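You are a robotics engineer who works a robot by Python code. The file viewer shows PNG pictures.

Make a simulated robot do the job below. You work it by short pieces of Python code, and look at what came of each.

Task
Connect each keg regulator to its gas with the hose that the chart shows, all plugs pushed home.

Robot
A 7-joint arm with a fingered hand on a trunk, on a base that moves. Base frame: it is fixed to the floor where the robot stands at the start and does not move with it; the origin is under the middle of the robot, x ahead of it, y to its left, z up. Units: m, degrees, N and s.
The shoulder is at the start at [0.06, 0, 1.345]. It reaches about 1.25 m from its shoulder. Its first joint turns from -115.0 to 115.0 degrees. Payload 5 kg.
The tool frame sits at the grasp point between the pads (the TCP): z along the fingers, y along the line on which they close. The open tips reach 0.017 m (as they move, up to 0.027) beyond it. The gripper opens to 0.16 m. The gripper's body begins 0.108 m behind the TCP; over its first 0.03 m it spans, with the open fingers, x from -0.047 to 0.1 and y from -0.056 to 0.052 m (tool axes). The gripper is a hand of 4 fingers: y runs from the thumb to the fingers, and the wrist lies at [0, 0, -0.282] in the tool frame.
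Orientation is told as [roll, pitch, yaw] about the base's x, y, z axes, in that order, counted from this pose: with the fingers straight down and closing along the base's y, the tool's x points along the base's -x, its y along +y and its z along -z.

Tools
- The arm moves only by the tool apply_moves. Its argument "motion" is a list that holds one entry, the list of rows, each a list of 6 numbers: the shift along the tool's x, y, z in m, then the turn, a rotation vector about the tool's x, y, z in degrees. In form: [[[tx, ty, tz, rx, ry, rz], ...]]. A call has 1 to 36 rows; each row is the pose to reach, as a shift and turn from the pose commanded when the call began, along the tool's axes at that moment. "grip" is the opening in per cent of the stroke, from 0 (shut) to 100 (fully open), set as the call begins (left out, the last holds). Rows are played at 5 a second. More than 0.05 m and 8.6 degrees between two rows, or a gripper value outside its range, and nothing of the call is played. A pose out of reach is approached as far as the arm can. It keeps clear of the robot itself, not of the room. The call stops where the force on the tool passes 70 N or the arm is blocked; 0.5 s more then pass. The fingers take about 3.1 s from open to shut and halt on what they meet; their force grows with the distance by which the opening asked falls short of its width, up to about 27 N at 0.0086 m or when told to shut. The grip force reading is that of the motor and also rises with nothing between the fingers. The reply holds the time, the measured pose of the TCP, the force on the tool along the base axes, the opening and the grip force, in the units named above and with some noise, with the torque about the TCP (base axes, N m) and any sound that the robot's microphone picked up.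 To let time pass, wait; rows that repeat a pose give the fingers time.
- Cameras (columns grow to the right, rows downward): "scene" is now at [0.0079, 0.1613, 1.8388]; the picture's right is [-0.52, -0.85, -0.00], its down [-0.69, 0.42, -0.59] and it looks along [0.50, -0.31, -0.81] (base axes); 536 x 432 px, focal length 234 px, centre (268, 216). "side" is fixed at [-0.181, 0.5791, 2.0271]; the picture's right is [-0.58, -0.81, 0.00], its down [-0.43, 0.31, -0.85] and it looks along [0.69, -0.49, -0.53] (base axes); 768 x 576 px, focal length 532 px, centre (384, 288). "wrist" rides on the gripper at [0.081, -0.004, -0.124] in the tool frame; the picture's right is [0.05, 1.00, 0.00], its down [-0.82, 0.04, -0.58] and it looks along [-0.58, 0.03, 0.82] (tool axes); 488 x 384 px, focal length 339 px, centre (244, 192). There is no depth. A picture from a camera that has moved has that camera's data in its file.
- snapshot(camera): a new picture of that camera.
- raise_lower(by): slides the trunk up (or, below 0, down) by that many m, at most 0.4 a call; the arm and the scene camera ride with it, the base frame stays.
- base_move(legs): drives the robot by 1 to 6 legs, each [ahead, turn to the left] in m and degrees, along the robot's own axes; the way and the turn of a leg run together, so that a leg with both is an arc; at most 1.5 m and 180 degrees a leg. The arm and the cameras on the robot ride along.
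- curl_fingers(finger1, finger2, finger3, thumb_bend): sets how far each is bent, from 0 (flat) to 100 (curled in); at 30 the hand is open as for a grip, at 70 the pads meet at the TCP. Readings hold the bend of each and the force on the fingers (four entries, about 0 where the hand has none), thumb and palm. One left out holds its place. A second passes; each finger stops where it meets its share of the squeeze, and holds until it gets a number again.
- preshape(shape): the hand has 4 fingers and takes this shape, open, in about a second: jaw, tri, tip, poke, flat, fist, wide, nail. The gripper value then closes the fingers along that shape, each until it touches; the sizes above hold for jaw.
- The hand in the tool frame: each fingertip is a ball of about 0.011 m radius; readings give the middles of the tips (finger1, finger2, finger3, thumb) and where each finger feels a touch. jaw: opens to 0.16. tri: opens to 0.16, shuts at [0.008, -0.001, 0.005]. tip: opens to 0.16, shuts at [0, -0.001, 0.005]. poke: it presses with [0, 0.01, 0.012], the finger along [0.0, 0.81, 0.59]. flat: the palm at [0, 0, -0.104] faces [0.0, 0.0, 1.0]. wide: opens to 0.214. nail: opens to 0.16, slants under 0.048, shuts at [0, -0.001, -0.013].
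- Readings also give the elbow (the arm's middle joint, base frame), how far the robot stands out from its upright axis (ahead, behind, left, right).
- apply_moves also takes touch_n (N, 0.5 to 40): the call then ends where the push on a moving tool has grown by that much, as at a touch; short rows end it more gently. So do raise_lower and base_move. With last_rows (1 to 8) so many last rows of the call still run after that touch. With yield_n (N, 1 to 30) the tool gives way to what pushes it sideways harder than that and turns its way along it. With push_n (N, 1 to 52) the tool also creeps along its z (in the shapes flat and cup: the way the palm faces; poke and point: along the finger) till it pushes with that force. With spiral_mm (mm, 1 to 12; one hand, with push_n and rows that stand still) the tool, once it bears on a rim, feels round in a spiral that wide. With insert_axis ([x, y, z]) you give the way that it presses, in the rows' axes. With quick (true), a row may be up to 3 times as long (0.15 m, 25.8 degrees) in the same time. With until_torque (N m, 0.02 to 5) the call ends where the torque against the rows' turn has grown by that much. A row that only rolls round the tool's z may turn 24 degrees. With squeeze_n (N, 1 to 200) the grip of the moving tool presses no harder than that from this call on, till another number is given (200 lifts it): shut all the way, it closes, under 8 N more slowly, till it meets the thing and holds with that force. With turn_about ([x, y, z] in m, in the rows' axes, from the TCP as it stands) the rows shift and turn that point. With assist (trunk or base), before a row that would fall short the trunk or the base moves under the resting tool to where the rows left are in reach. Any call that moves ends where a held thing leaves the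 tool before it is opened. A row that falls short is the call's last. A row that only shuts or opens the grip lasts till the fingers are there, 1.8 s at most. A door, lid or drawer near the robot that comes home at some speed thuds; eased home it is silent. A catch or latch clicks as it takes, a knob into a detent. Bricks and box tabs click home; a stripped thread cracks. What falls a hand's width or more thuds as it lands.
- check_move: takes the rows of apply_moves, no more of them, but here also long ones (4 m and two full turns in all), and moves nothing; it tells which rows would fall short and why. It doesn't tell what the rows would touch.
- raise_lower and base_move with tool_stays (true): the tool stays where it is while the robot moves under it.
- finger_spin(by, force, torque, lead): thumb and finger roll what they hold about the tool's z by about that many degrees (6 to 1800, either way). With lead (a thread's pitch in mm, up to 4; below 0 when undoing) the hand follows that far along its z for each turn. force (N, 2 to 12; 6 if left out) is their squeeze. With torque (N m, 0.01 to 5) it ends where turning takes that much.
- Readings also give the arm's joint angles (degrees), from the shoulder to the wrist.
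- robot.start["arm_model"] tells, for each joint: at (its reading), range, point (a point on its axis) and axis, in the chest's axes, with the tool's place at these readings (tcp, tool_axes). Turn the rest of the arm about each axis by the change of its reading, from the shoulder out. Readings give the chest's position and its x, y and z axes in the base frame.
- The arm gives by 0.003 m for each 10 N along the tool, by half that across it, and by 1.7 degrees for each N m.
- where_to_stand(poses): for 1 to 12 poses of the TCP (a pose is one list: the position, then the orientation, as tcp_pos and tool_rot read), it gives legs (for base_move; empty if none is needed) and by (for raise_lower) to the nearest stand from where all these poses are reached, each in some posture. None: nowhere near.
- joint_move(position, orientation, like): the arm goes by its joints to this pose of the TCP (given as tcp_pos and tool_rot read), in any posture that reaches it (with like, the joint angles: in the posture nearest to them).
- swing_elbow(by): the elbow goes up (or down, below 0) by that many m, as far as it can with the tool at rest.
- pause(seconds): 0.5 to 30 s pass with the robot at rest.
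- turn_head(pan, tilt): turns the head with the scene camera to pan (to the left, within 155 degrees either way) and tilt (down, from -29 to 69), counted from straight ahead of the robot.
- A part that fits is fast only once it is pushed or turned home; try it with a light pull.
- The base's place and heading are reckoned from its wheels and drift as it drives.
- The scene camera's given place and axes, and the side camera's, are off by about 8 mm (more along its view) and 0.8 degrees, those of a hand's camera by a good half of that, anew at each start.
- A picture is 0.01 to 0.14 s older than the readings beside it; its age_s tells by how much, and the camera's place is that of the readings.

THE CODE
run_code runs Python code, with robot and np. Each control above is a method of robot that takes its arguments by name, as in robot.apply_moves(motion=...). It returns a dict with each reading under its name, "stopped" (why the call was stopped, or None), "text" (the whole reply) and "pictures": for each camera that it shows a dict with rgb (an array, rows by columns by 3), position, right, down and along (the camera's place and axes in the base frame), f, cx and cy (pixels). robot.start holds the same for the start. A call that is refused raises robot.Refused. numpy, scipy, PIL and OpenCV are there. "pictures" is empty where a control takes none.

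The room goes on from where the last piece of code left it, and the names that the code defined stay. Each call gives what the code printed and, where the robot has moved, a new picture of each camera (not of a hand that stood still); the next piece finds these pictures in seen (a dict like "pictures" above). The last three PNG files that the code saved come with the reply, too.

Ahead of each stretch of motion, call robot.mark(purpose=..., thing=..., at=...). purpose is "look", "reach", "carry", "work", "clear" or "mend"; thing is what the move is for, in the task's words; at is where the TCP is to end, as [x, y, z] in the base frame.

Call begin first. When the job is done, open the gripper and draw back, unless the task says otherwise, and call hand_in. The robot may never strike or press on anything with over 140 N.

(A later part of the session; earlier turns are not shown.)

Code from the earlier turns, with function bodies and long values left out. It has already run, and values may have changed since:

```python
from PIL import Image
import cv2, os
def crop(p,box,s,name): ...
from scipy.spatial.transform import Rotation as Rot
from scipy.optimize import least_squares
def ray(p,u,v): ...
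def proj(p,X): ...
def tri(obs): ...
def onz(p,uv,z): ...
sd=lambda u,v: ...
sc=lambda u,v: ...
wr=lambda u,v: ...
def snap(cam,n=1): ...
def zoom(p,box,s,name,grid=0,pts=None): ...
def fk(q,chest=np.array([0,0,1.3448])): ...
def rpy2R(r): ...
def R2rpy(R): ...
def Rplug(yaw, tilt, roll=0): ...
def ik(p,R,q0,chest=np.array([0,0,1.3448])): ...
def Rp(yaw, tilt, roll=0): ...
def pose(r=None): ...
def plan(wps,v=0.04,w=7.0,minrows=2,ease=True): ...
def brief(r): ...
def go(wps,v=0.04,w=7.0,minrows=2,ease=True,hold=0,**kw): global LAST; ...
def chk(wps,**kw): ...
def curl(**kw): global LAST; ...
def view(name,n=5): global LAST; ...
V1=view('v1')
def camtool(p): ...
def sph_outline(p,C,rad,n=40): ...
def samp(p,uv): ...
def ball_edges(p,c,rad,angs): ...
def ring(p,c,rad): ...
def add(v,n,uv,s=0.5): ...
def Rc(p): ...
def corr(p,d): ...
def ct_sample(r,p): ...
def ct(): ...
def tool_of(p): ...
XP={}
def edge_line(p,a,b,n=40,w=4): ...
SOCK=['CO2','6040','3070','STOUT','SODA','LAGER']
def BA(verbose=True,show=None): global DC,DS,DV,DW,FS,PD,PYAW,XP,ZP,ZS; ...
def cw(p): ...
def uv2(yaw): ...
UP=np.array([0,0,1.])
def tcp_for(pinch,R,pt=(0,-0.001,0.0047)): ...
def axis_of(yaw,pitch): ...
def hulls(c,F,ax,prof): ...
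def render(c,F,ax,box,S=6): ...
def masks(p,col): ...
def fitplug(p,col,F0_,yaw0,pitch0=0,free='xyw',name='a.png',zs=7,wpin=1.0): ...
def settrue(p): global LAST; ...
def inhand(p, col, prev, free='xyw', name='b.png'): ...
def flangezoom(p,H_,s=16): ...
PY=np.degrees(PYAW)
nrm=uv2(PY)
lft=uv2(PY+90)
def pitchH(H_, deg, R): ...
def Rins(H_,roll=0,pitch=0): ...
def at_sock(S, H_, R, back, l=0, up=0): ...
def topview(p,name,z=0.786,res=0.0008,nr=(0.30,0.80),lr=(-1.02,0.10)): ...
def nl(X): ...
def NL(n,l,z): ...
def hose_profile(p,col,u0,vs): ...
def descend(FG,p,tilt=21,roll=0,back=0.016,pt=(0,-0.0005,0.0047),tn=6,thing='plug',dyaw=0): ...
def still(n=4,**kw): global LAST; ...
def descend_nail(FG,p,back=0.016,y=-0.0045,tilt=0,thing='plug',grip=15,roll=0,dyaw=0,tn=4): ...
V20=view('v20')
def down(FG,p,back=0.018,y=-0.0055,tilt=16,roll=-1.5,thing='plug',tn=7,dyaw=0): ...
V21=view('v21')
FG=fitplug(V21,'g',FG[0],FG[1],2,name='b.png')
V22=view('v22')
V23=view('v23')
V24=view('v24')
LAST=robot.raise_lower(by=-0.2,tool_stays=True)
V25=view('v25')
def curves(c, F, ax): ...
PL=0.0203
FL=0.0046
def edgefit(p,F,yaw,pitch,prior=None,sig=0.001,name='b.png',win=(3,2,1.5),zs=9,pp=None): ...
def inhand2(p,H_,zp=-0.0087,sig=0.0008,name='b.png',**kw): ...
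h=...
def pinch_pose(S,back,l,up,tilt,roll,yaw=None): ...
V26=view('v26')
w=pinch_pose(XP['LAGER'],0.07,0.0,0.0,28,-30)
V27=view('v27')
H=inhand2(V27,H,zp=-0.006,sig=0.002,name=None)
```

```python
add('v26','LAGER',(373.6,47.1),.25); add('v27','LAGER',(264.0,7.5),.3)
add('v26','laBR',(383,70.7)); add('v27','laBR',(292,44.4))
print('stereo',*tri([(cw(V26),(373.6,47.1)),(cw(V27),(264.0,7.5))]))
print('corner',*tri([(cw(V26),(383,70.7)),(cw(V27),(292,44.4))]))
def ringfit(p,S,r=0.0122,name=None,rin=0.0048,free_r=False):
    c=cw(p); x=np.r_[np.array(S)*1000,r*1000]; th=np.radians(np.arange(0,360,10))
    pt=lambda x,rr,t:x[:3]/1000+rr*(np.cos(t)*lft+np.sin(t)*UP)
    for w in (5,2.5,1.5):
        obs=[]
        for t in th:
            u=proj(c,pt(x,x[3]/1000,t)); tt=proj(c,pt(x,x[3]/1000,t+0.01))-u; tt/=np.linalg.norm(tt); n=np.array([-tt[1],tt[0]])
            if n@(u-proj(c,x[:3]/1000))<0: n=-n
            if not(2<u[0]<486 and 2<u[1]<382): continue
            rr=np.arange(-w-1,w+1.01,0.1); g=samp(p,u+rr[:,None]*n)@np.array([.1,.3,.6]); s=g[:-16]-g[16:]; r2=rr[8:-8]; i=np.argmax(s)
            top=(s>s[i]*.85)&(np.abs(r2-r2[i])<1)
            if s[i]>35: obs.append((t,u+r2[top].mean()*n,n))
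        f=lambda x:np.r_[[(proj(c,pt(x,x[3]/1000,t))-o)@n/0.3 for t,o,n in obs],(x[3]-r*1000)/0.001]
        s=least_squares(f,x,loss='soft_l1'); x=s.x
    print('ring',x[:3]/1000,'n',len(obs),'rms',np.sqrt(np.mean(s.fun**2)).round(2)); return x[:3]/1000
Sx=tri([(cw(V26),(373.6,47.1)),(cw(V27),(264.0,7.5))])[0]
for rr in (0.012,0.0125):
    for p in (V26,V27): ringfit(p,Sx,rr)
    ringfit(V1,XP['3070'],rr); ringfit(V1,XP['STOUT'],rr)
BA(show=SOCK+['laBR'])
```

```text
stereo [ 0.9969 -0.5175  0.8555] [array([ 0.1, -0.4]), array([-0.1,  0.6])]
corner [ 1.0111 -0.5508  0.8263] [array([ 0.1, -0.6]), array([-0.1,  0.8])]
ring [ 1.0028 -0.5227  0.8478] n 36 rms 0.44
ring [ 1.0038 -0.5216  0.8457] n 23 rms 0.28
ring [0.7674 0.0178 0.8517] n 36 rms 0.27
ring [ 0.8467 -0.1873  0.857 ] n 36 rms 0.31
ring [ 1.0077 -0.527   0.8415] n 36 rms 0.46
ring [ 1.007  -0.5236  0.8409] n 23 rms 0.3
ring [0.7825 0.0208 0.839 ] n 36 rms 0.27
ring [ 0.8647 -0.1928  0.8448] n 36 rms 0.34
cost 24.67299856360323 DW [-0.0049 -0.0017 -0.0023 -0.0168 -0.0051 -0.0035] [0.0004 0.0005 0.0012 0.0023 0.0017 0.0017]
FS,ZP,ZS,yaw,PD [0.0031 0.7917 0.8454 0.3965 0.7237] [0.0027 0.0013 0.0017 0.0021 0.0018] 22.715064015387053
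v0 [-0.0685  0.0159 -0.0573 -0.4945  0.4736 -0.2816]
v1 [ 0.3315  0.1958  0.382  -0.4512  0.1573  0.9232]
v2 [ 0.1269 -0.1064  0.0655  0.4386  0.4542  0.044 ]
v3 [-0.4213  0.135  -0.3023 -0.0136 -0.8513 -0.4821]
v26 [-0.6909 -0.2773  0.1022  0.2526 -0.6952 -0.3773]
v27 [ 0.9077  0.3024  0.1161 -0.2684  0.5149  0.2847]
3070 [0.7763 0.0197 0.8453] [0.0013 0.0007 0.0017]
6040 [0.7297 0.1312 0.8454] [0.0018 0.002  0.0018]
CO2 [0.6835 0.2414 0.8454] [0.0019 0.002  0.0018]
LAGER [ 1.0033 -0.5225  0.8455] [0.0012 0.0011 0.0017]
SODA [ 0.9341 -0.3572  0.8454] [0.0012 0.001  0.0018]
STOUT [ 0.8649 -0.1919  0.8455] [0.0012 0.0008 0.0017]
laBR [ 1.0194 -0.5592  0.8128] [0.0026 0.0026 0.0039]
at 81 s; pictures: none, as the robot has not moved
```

```python
def edgefit(p,F,yaw,pitch,prior=None,sig=0.001,name='b.png',win=(3,2,1.5),zs=9,pp=None,tipuv=None):
    c=cw(p); x=np.r_[F*1000,yaw,pitch]; lum=lambda uv:samp(p,uv)@np.array([.3,.59,.11])
    for w in win:
        C=curves(c,x[:3]/1000,axis_of(x[3],x[4])); obs=[]
        for j,(X,N,k) in enumerate(C):
            u=proj(c,X); n=proj(c,X+N*1e-4)-u; n/=np.linalg.norm(n); t=np.array([-n[1],n[0]])
            rr=np.arange(-w-1,w+1.01,0.1); g=np.mean([lum(u+rr[:,None]*n+j_*t) for j_ in (-.7,0,.7)],0)
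            d=(g[16:]-g[:-16]); r2=rr[8:-8]
            s={'pin':-d,'sil':np.abs(d),'near':np.abs(d),'dark':(g[16:]+g[:-16])/2-g[8:-8]}[k]
            i=np.argmax(s); ok=s[i]>(3 if k in('near','dark') else 6) and 0<i<len(s)-1
            if tipuv is not None and k=='pin' and j>=24: ok=False
            top=s>=s[i]-abs(s[i])*0.15; top&=np.abs(r2-r2[i])<1
            obs.append((u+r2[top].mean()*n,n,ok,0.7 if (k=='pin' and j<16) else 0.35))
        def f(x):
            F_=x[:3]/1000; ax=axis_of(x[3],x[4]); C=curves(c,F_,ax)
            r=[(proj(c,X)-o)@n/sg*ok for (X,N,k),(o,n,ok,sg) in zip(C,obs)]
            if prior is not None:
                d=prior-F_; d-=ax*(d@ax); vv=c['position']-prior; vv/=np.linalg.norm(vv); r.append(d@vv/sig)
            if pp is not None: r.append((x[4]-pp[0])/pp[1])
            if tipuv is not None: r+=list((proj(c,F_+PL*ax)-tipuv)/0.2)
            return np.array(r)
        s=least_squares(f,x,loss='soft_l1'); x=s.x
    sd_=np.sqrt(np.diag(np.linalg.pinv(s.jac.T@s.jac)))
    F_=x[:3]/1000; ax=axis_of(x[3],x[4])
    print('edgefit',F_,x[3:].round(1),'sd',sd_.round(2),'rms',np.sqrt(np.mean(s.fun**2)).round(2),'n',sum(o[2] for o in obs))
    if name:
        u=proj(c,F_).astype(int); bx=(u[0]-45,max(u[1]-62,0),u[0]+45,u[1]+40)
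        im=np.array(zoom(p,bx,zs,None,10))
        for (X,N,k),(o,n,ok,_) in zip(curves(c,F_,ax),obs):
            cv2.circle(im,tuple(np.round((proj(c,X)-bx[:2])*zs).astype(int)),3,(255,0,0),-1)
            if ok: cv2.circle(im,tuple(np.round((o-bx[:2])*zs).astype(int)),5,(0,0,255),1)
        Image.fromarray(im).save(name)
    return F_,x[3],x[4]
H0=(np.array([0.017,-0.0006,-0.004]),np.array([0.9655,0.0146,0.26]))
inhand2(V24,H0,None,name=None); inhand2(V23,H0,None,name=None)
h1=inhand2(V26,H,None,name=None,tipuv=np.array([262.3,96.2]))
H=inhand2(V27,H,None,name='b.png',tipuv=np.array([262.3,96.1]))
SL=ringfit(V27,Sx,0.012); ringfit(V26,Sx,0.012); print(nl(SL))
PY=np.degrees(PYAW); nrm=uv2(PY); lft=uv2(PY+90); print(PY)
```

```text
edgefit [0.6352 0.0094 0.9369] [89.8  0.9] sd [0.06 0.14 0.6  0.28 0.48] rms 1.1 n 44
  in hand [ 0.017  -0.0011 -0.0045] [0.9646 0.0131 0.2633] tilt 15.3 at pinch [ 0.     -0.0013 -0.0091] tip [ 0.0365 -0.0008  0.0009]
edgefit [0.5251 0.0601 0.8401] [118.1   0.8] sd [0.12 0.1  0.57 0.28 0.42] rms 1.17 n 43
  in hand [ 0.0169 -0.001  -0.0043] [0.9649 0.0228 0.2616] tilt 15.2 at pinch [ 0.     -0.0014 -0.0089] tip [ 0.0365 -0.0006  0.001 ]
edgefit [ 0.9144 -0.4713  0.8742] [30.2 22.3] sd [0.14 0.22 0.53 0.31 0.38] rms 0.81 n 40
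  in hand [ 0.0175 -0.0009 -0.004 ] [0.9888 0.0271 0.1465] tilt 8.4 at pinch [ 0.     -0.0014 -0.0066] tip [ 0.0376 -0.0004 -0.001 ]
edgefit [ 0.9541 -0.5421  0.846 ] [31.3 16.9] sd [0.12 0.24 0.4  0.32 0.37] rms 0.83 n 39
  in hand [ 0.0172 -0.0009 -0.0032] [0.9871 0.0249 0.1583] tilt 9.1 at pinch [ 0.     -0.0013 -0.006 ] tip [ 0.0373 -0.0004  0.    ]
ring [ 1.0033 -0.5213  0.8452] n 23 rms 0.29
ring [ 1.0023 -0.5223  0.8474] n 36 rms 0.45
[ 0.7262 -0.8665  0.8452]
22.715064015387053
at 81 s; pictures: b.png
```

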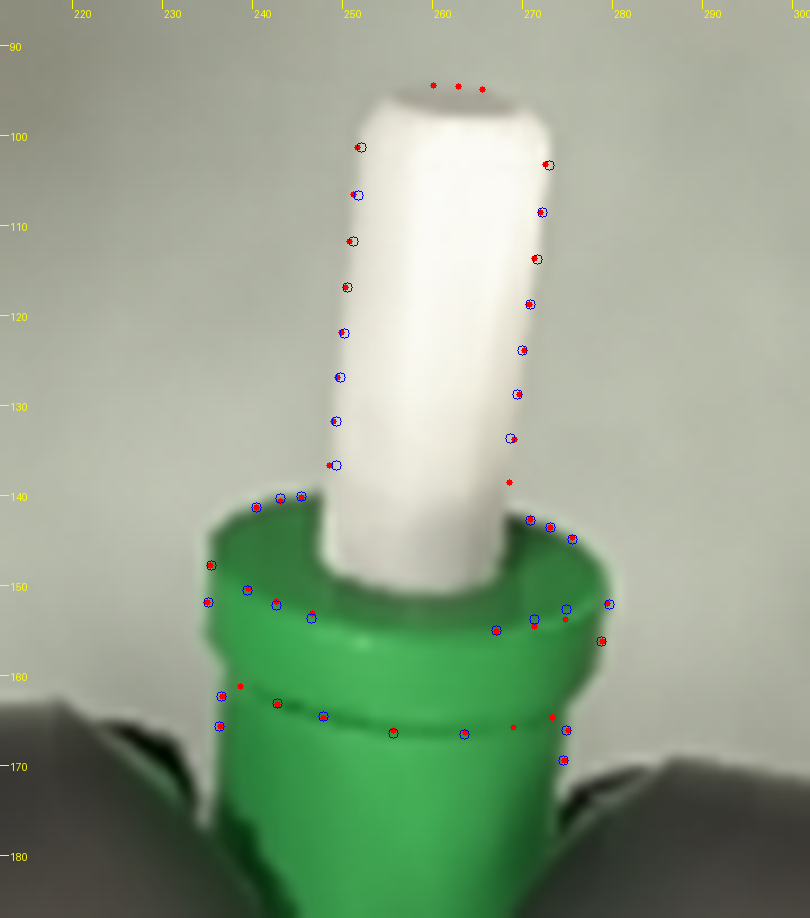

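```python
def tipH(H_): return H_[0]+PL*H_[1]
def Rhand(H_,tilt,roll):
    dy=np.degrees(np.arcsin(H_[1][1]))   # in-hand yaw to the right
    return Rot.from_rotvec(nrm*np.radians(roll)).as_matrix()@Rp(PY+dy,tilt)
def tip_at(S,H_,R,depth,l=0,up=0): return (np.array(S)+nrm*depth+lft*l+UP*up-R@tipH(H_),R)
def tiperr(p,S,H_):
    a,R=tool_of(p); d=nl(a+R@tipH(H_)-S); ax=R@H_[1]
    print('tip n,l,z mm',(d*1000).round(1),'axis yaw,pitch',round(np.degrees(np.arctan2(ax@lft,ax@nrm)),1),round(np.degrees(np.arcsin(ax[2])),1)); return d
H=((H[0]+h1[0])/2,(H[1]+h1[1])/np.linalg.norm(H[1]+h1[1]))
Ri=Rhand(H,12,-30)
settrue(V27)
wp=[tip_at(SL,H,Ri,-0.026),tip_at(SL,H,Ri,-0.02)]
chk(wp+[tip_at(SL,H,Ri,0.02)],v=0.01,w=3)
robot.mark(purpose='carry',thing='green hose plug to LAGER',at=[float(x) for x in tip_at(SL,H,Ri,-0.006)[0]])
go([tip_at(SL,H,Ri,-0.026),tip_at(SL,H,Ri,-0.008)],v=0.006,w=3,touch_n=4)
V28=view('v28'); ct_sample(LAST,V28); tiperr(V28,SL,H)
c=cw(V27); o,d=ray(c,292,44.4); BR=o+d*((SL-o)@nrm)/(d@nrm); print('corner rel',nl(BR-SL))
pts=[SL+0.012*(np.cos(t)*lft+np.sin(t)*UP) for t in np.radians(np.arange(0,360,30))]+[BR,SL]
im=zoom(dict(cw(V28)),(0,0,488,260),3,'a.png',20,pts)
```

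```text
every row is in reach
fingertips at the last pose, as now bent (base frame): [[1.051, -0.595, 0.888], [0.99, -0.54, 0.857], [0.999, -0.624, 0.878], [0.978, -0.513, 0.842]]
stopped None | time 83.9 | tcp_pos [0.9652, -0.5452, 0.8399] | tool_rot [30.4, 9.7, -149.9] | wrist_force [0.0, 0.4, 0.1] | wrist_torque [0.03, 0.0, -0.04] | gripper_width 0.0075 | finger_force 12.0 | bend [28.0, 73.0, 28.0, 58.0] | finger forces [0.0, 10.9, 0.0, 0.1, 11.5, 0.1] | fingertips [[0.029, 0.0936, 0.0043], [-0.0002, 0.0147, -0.0124], [-0.0302, 0.0924, 0.0055], [0.0001, -0.0195, -0.0136]] | joint angles [20.4, 73.0, -22.6, 47.5, 19.1, 31.5, 27.4] | 
  >> touch: [-, [-0.0002, 0.0063, -0.0088], -, [-0.0012, -0.0109, -0.0069]]
tip n,l,z mm [-8.  -1.5  1. ] axis yaw,pitch 1.6 2.7
corner rel [ 0.     -0.0391 -0.0313]
at 84 s; pictures: scene, wrist, side, a.png
```

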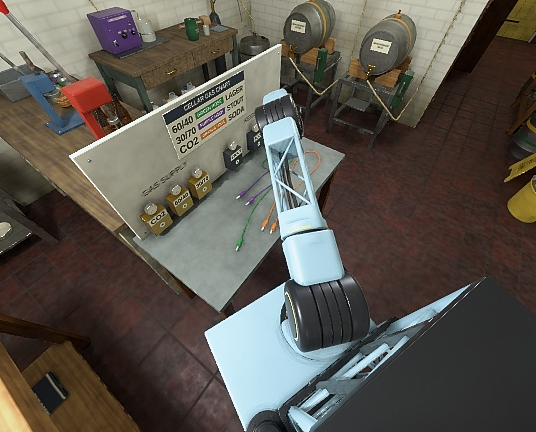

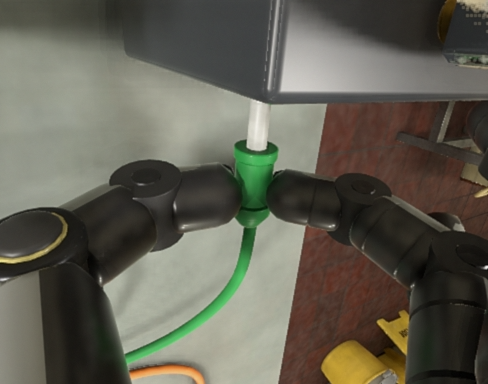

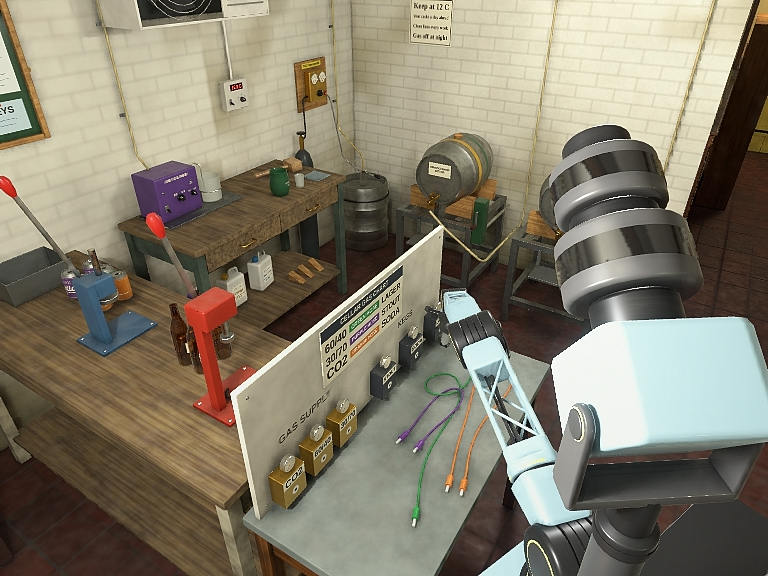

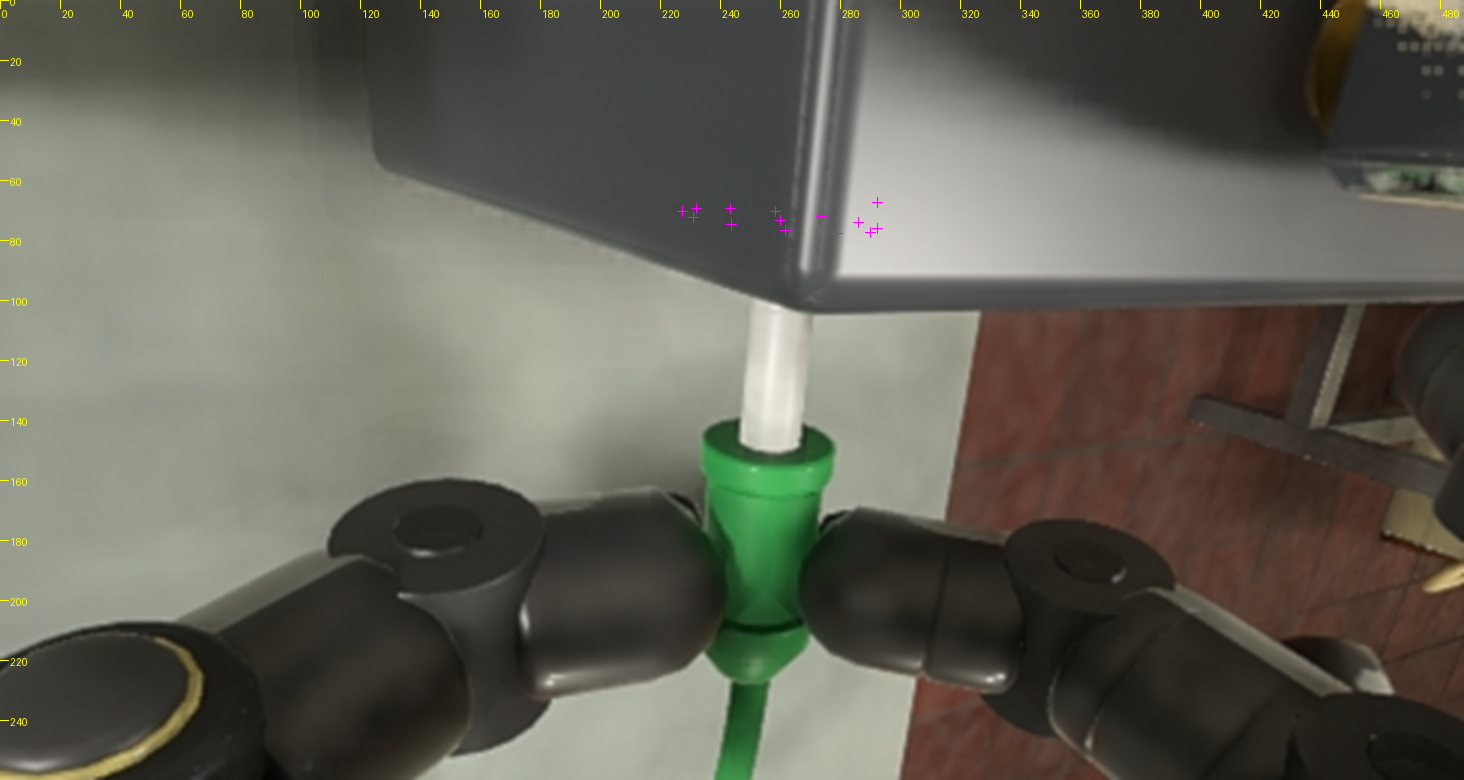

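```python
def onface(p,uv,S,dn=0):
    o,d=ray(cw(p),*uv); return nl(o+d*((S+nrm*dn-o)@nrm)/(d@nrm)-S)*1000
S1_=ringfit(V1,XP['STOUT'],0.0123)
for nm,uv in (('BL',(194.6,291)),('BR',(150.3,305)),('TL',(185.3,350)),('TR',(135.5,361.8)),('labBL',(188,327.4)),('labBR',(141.6,339.8))): print(nm,onface(V1,uv,S1_).round(1))
S26=ringfit(V26,Sx,0.012)
for nm,uv in (('BL',(281,50.5)),('BR',(383,70.7)),('labBL',(357,7.3)),('labBR',(477.5,42.3))): print(nm,onface(V26,uv,S26).round(1))
c=cw(V28)
for nm,(l,z,dn) in (('BL',(.0395,-.0315,.005)),('BL',(.0395,-.0315,.02)),('TL',(.0395,.0635,.005)),('TL',(.0395,.0635,.015)),('TLf',(.0395,.0635,0))): print(nm,proj(c,SL+lft*l+UP*z+nrm*dn))
print(nl(c['position']-SL))
```

```text
ring [ 0.8589 -0.1904  0.8492] n 36 rms 0.31
BL [ -0.   42.  -31.6]
BR [ -0.  -40.8 -30. ]
TL [-0.  41.6 64.3]
TR [ -0.  -39.8  63.3]
labBL [ 0.  40.3 30.7]
labBR [ -0.  -39.4  30.5]
ring [ 1.0022 -0.5222  0.8475] n 36 rms 0.53
BL [ -0.   41.  -31.4]
BR [ -0.  -38.4 -31. ]
labBL [-0.  39.8 31.6]
labBR [ -0.  -39.8  31.3]
BL [127.9842  46.5408]
BL [125.3811   1.0294]
TL [269.6466  83.2561]
TL [277.0222  12.9371]
TLf [266.3612 114.5785]
[0.0112 0.072  0.1102]
at 84 s; pictures: none, as the robot has not moved
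```

```python
a,R=settrue(V28)
robot.mark(purpose='work',thing='green plug into LAGER',at=[float(x) for x in tip_at(SL,H,R,0.02)[0]])
go([tip_at(SL,H,R,-0.004),tip_at(SL,H,R,0.009)],v=0.0015,touch_n=3,ease=False)
V29=view('v29'); ct_sample(LAST,V29); tiperr(V29,SL,H)
zoom(V29,(100,40,400,300),4,'a.png',20)
```

```text
stopped stopped in row 10: the force on the tool changed by as much as was asked; the commanded pose now lies on the row's line, as far along as the tool got | time 86.7 | tcp_pos [0.971, -0.5383, 0.8384] | tool_rot [30.4, 9.7, -149.8] | wrist_force [-2.5, -1.3, 0.4] | wrist_torque [0.03, -0.02, -0.02] | gripper_width 0.0071 | finger_force 20.5 | bend [27.0, 73.0, 27.0, 58.0] | finger forces [0.0, 17.3, 0.0, 0.0, 17.7, 0.1] | fingertips [[0.0301, 0.0937, 0.0038], [-0.0005, 0.0134, -0.0112], [-0.0303, 0.0941, 0.0042], [0.0003, -0.0172, -0.0143]] | joint angles [19.9, 73.7, -22.9, 46.2, 18.9, 32.1, 28.3] | 
  >> touch: [-, [0.002, 0.0066, -0.0056], -, [-0.0001, -0.01, -0.006]]
  >> stopped in row 10: the force on the tool changed by as much as was asked; the commanded pose now lies on the row's line, as far along as the tool got
tip n,l,z mm [-0.6  1.3 -0.7] axis yaw,pitch 1.5 2.8
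at 87 s; pictures: scene, wrist, side, a.png
```

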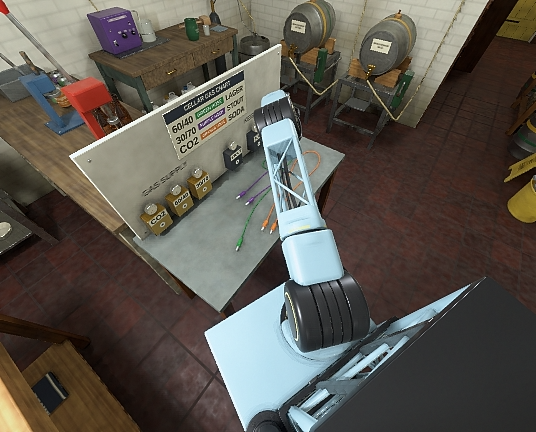

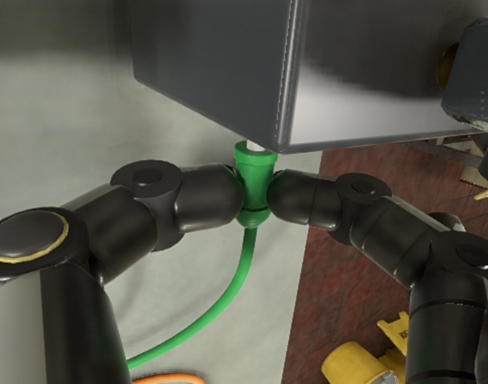

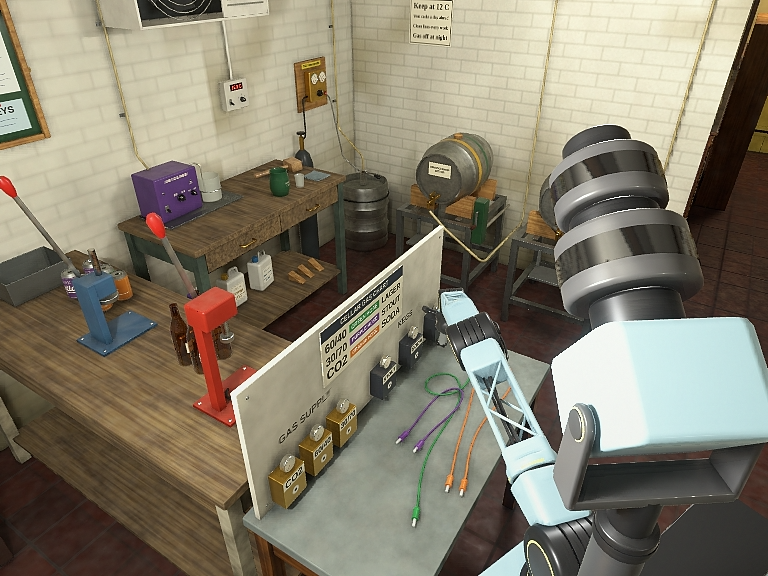

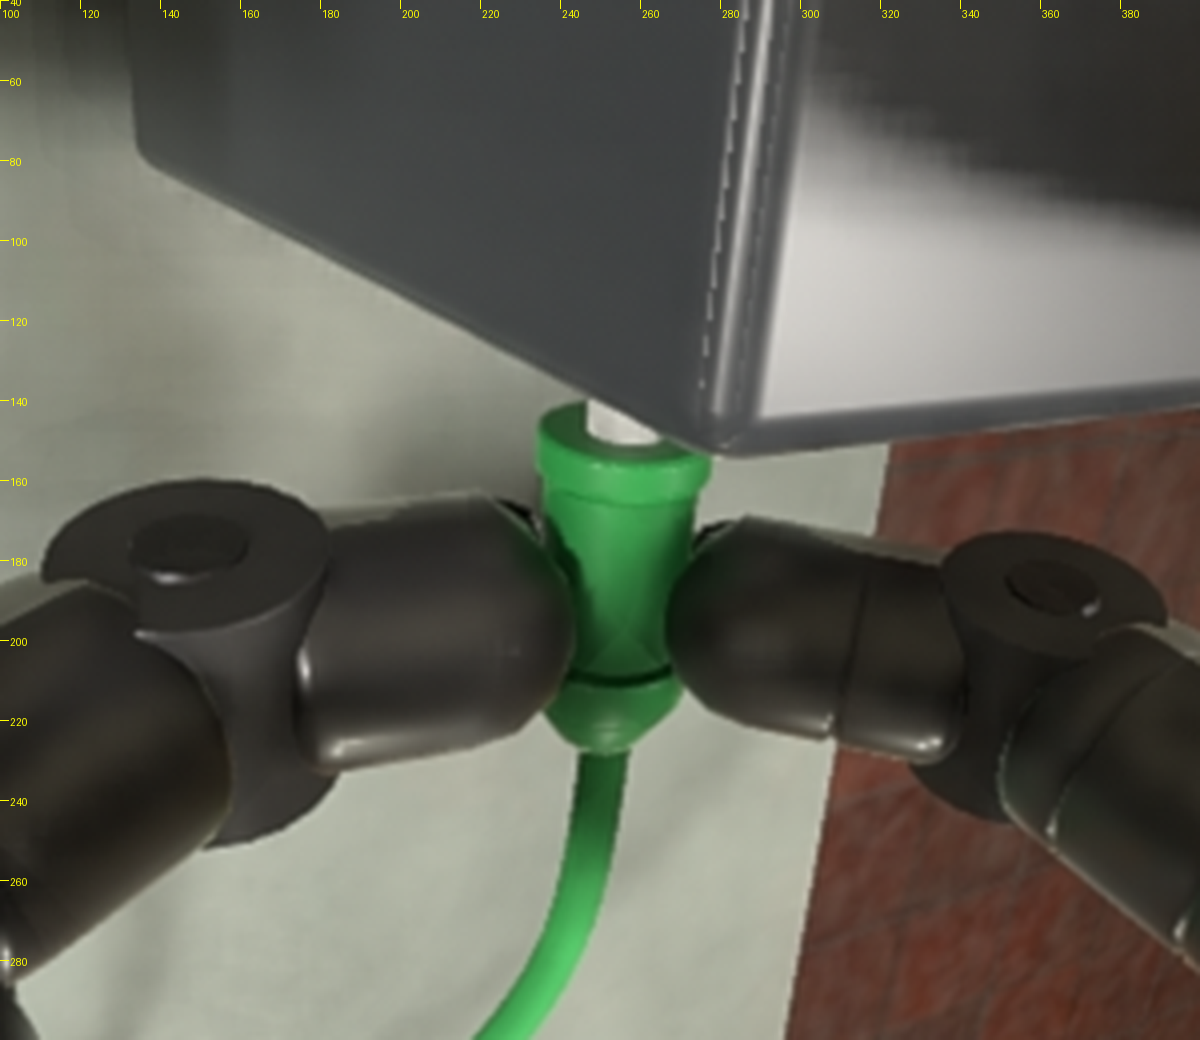

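```python
a,R=settrue(V29)
Ri=Rhand(H,14.5,-30)
go([tip_at(SL,H,Ri,-0.0006)],minrows=6,ease=False,hold=2)
V30=view('v30'); ct_sample(LAST,V30); tiperr(V30,SL,H)
zoom(V30,(100,40,400,300),4,'a.png',20)
```

```text
stopped None | time 88.7 | tcp_pos [0.9724, -0.5398, 0.8377] | tool_rot [30.8, 11.4, -148.9] | wrist_force [-1.2, 0.1, 0.3] | wrist_torque [0.02, -0.05, 0.01] | gripper_width 0.0071 | finger_force 12.2 | bend [27.0, 73.0, 28.0, 58.0] | finger forces [0.1, 11.6, 0.0, 0.0, 12.1, 0.1] | fingertips [[0.0298, 0.0934, 0.005], [-0.0005, 0.0134, -0.0112], [-0.0301, 0.0925, 0.0046], [0.0003, -0.0172, -0.0143]] | joint angles [21.1, 73.0, -20.6, 47.6, 19.7, 29.7, 25.8] | 
  >> mean force: [-1.51, -0.96, -0.19]
  >> touch: [-, [0.0006, 0.0073, -0.0064], -, [-0.0002, -0.0099, -0.0066]]
tip n,l,z mm [ 1.   0.6 -0.7] axis yaw,pitch 2.6 4.6
at 89 s; pictures: scene, wrist, side, a.png
```

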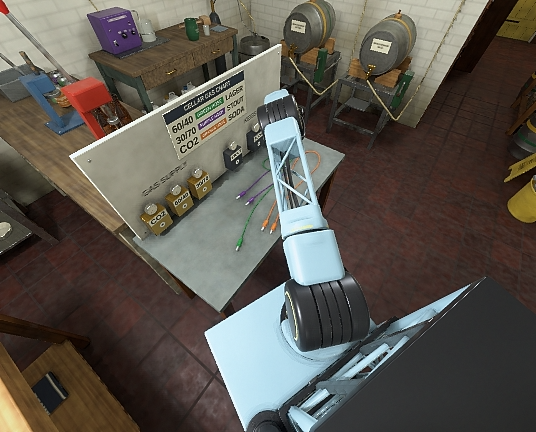

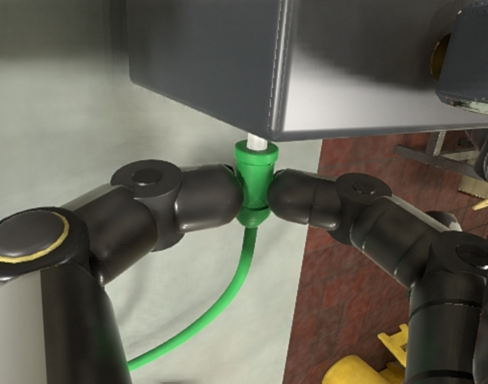

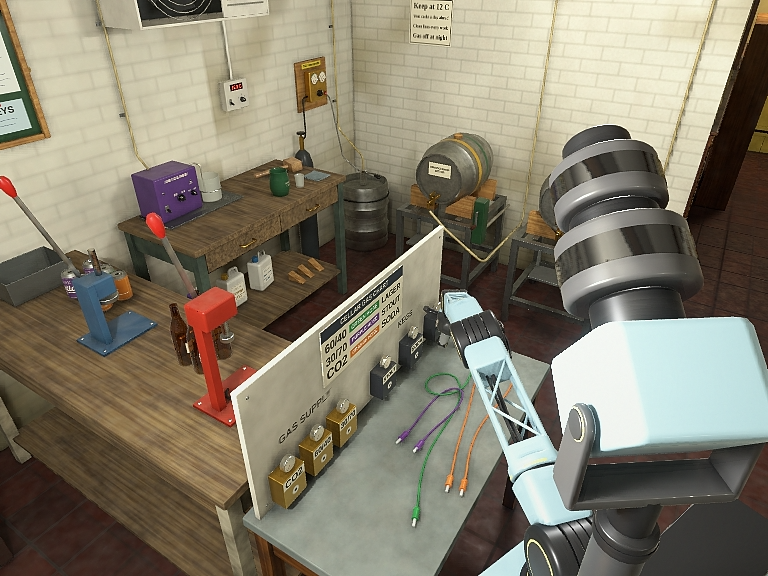

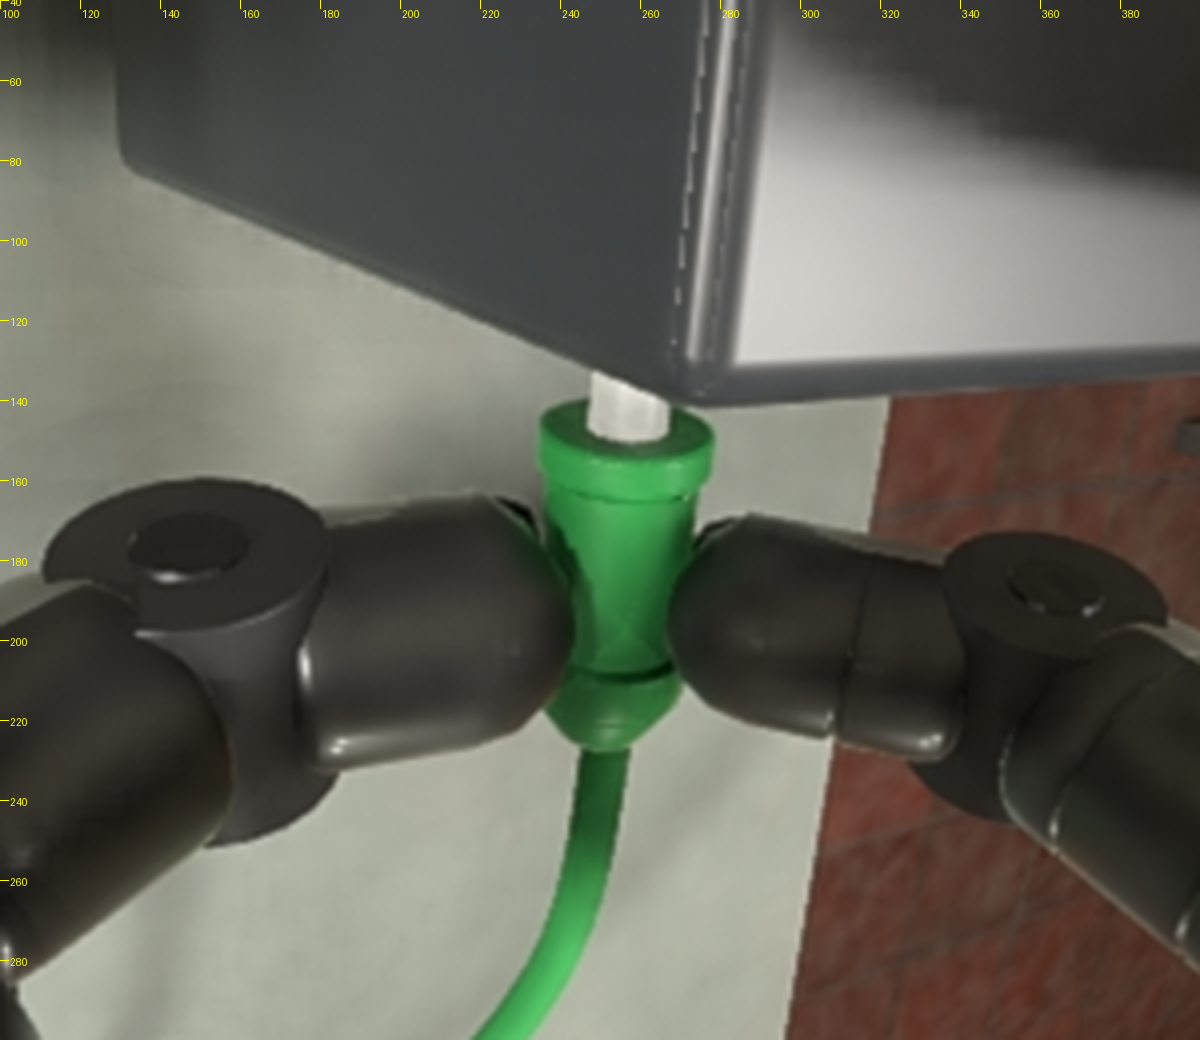

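```python
a,R=settrue(V30)
go([(a+nrm*0.007-lft*0.0003+UP*0.0005,R)],v=0.001,touch_n=5,ease=False)
V31=view('v31'); ct_sample(LAST,V31); tiperr(V31,SL,H)
zoom(V31,(100,40,400,300),4,'a.png',20)
```

```text
stopped None | time 90.8 | tcp_pos [0.9778, -0.5394, 0.837] | tool_rot [30.6, 11.8, -148.9] | wrist_force [-2.4, -4.1, -3.4] | wrist_torque [-0.01, 0.05, -0.13] | gripper_width 0.0063 | finger_force 27.0 | bend [27.0, 73.0, 27.0, 58.0] | finger forces [0.1, 25.1, 0.1, 0.0, 22.4, 0.0] | fingertips [[0.0298, 0.0934, 0.005], [-0.0005, 0.0134, -0.0112], [-0.0299, 0.0935, 0.005], [0.0003, -0.0172, -0.0143]] | joint angles [21.2, 73.7, -20.6, 46.1, 19.8, 30.5, 26.2] | 
  >> touch: [-, [0.0032, 0.0074, -0.0038], -, [0.001, -0.0105, -0.0041]]
tip n,l,z mm [ 7.3 -0.9 -0.5] axis yaw,pitch 2.6 5.0
at 91 s; pictures: scene, wrist, side, a.png
```

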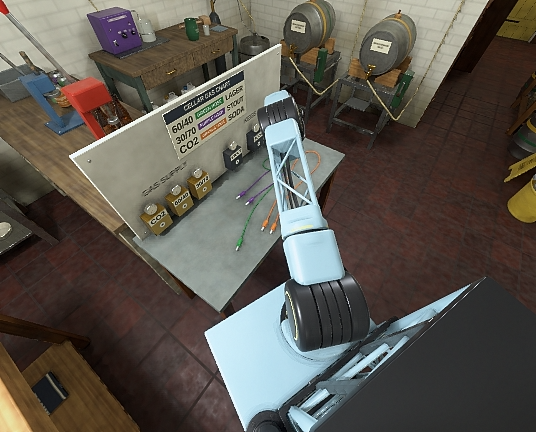

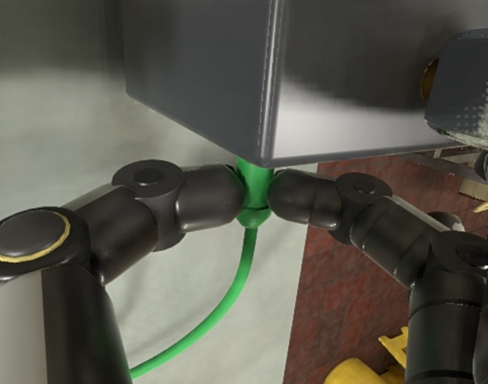

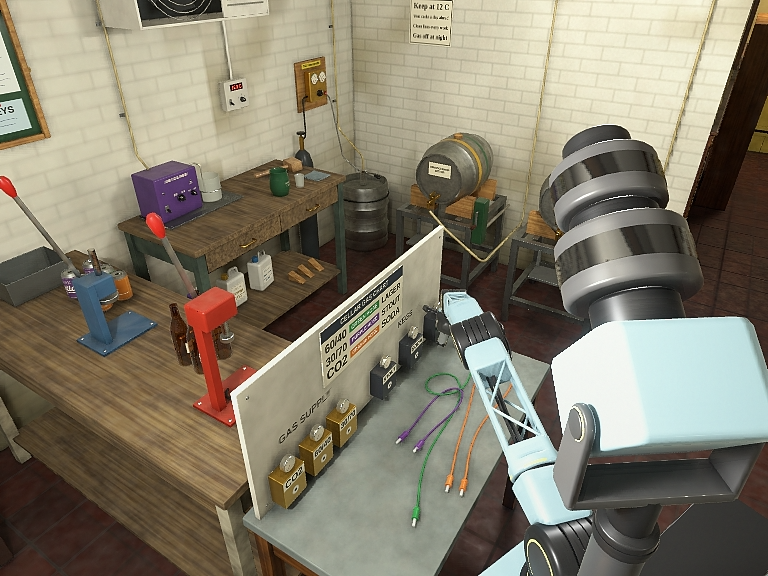

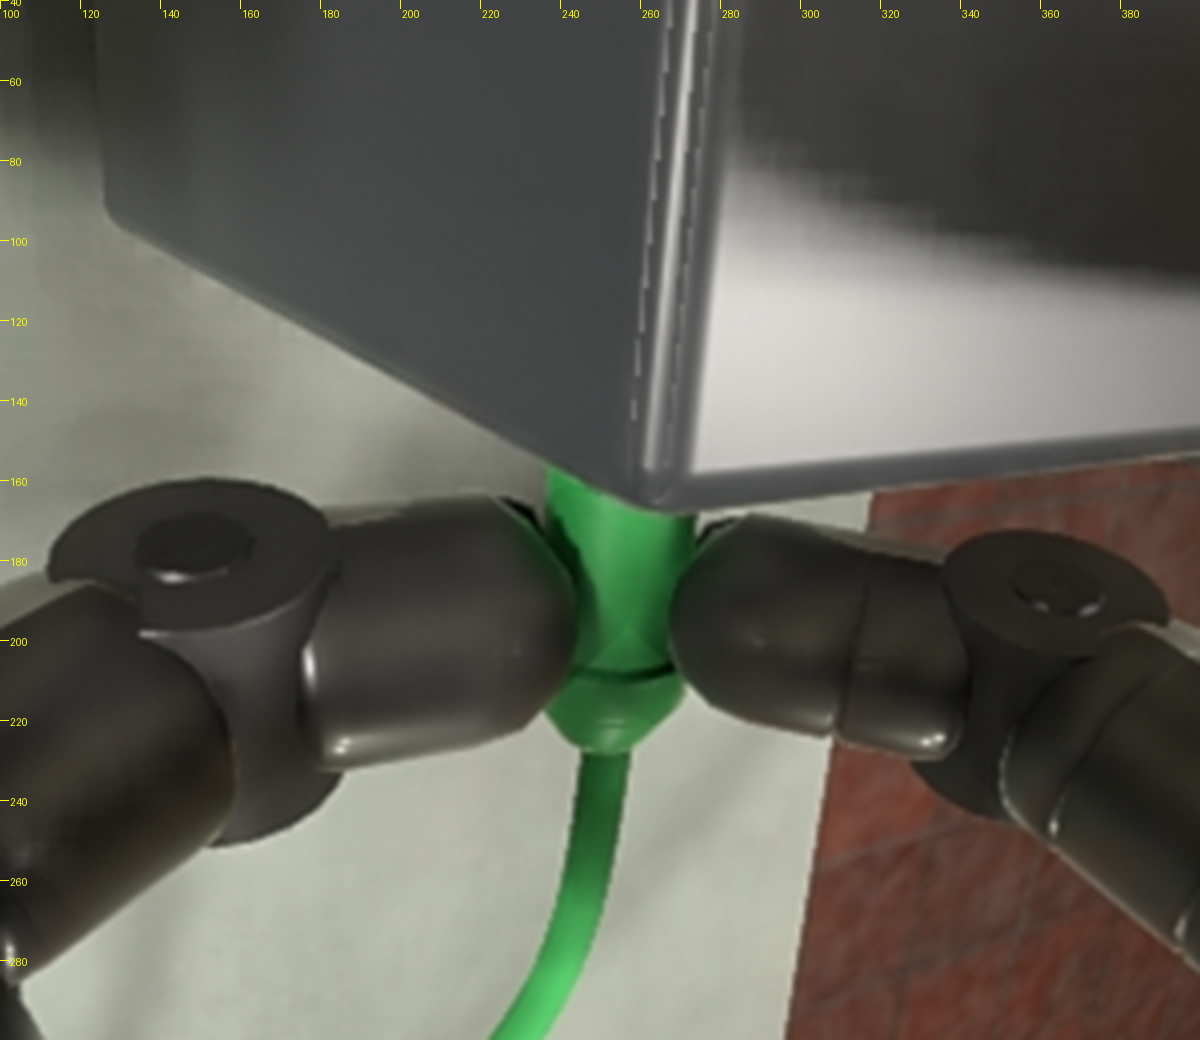

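```python
a,R=settrue(V31)
go([(a+nrm*0.008-lft*0.0003-UP*0.0004,R)],v=0.0013,touch_n=10,ease=False,hold=2)
print('F nlz',nl(np.array(LAST['wrist_force'])))
V32=view('v32'); ct_sample(LAST,V32); tiperr(V32,SL,H)
zoom(V32,(100,40,400,300),4,'a.png',20)
```

```text
stopped None | time 92.7 | tcp_pos [0.9817, -0.5374, 0.8361] | tool_rot [30.7, 11.7, -149.0] | wrist_force [-9.1, -4.9, -0.3] | wrist_torque [0.04, -0.01, -0.1] | gripper_width 0.0064 | finger_force 27.0 | bend [27.0, 73.0, 27.0, 58.0] | finger forces [0.0, 25.2, 0.0, 0.0, 22.9, 0.0] | fingertips [[0.0298, 0.0934, 0.005], [-0.0005, 0.0134, -0.0112], [-0.0299, 0.0935, 0.005], [0.0003, -0.0172, -0.0143]] | joint angles [21.0, 74.4, -21.0, 44.6, 19.7, 31.3, 27.0] | 
  >> mean force: [-8.84, -5.32, 0.0]
  >> touch: [-, [0.0031, 0.0072, -0.004], -, [0.0016, -0.0091, -0.0052]]
F nlz [-10.2863  -1.006   -0.3   ]
tip n,l,z mm [11.4 -2.2  0.4] axis yaw,pitch 2.5 4.9
at 93 s; pictures: scene, wrist, side, a.png
```

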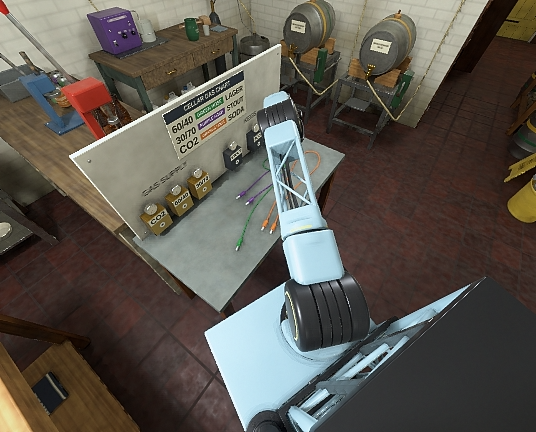

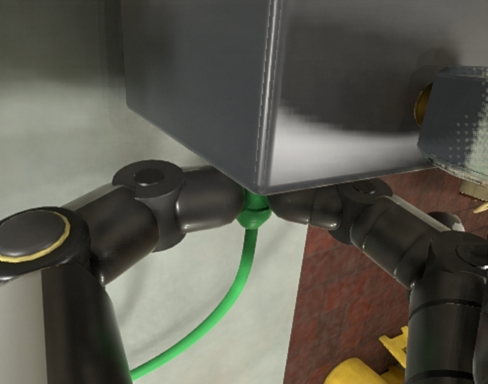

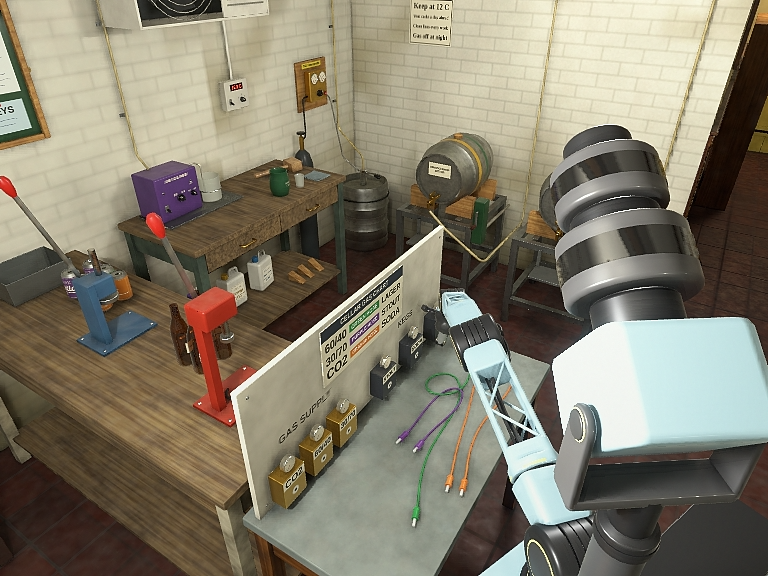

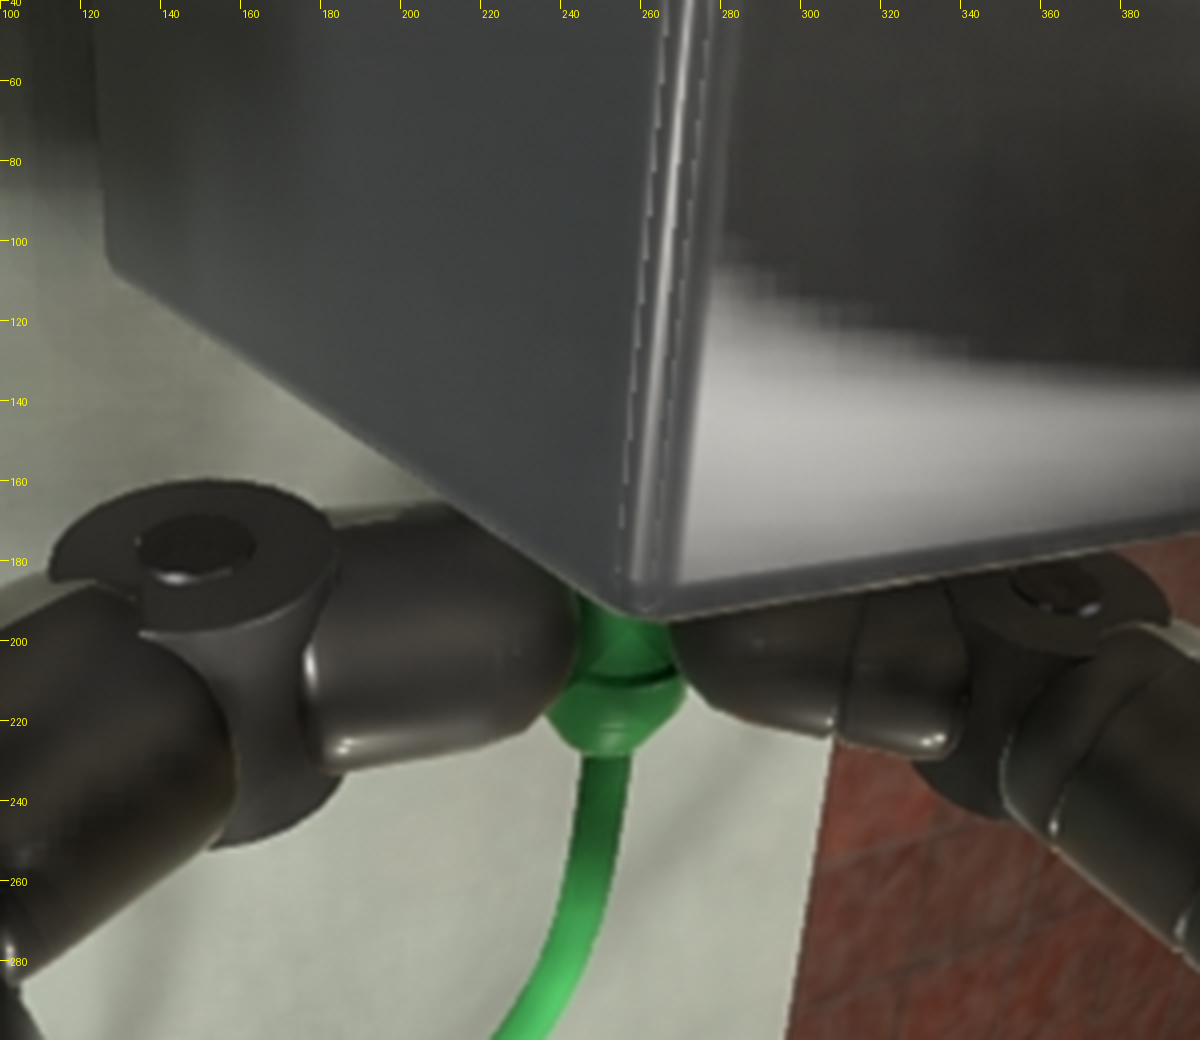

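```python
a,R=settrue(V32)
go([(a+nrm*0.011,R)],v=0.0012,touch_n=13,ease=False,hold=1)
print('F nlz',nl(np.array(LAST['wrist_force'])))
V33=view('v33'); ct_sample(LAST,V33); tiperr(V33,SL,H)
zoom(V33,(100,40,400,300),4,'a.png',20)
```

```text
stopped stopped in row 10: the force on the tool changed by as much as was asked; the commanded pose now lies on the row's line, as far along as the tool got | time 95.3 | tcp_pos [0.9862, -0.5365, 0.8398] | tool_rot [30.7, 11.6, -149.1] | wrist_force [-6.5, -1.3, 0.5] | wrist_torque [0.02, -0.03, -0.06] | gripper_width 0.0064 | finger_force 27.1 | bend [27.0, 73.0, 27.0, 58.0] | finger forces [0.0, 23.5, 0.1, 0.1, 25.9, 0.1] | fingertips [[0.0298, 0.0934, 0.005], [-0.0005, 0.0134, -0.0112], [-0.0299, 0.0935, 0.005], [0.0003, -0.0172, -0.0143]] | joint angles [20.9, 74.7, -21.3, 43.6, 19.5, 32.0, 27.6] | 
  >> touch: [-, [0.0031, 0.0071, -0.0042], -, [0.0017, -0.0102, -0.0057]]
  >> stopped in row 10: the force on the tool changed by as much as was asked; the commanded pose now lies on the row's line, as far along as the tool got
F nlz [-6.4978  1.3108  0.5   ]
tip n,l,z mm [15.4 -1.4  1.7] axis yaw,pitch 2.3 4.8
at 95 s; pictures: scene, wrist, side, a.png
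```

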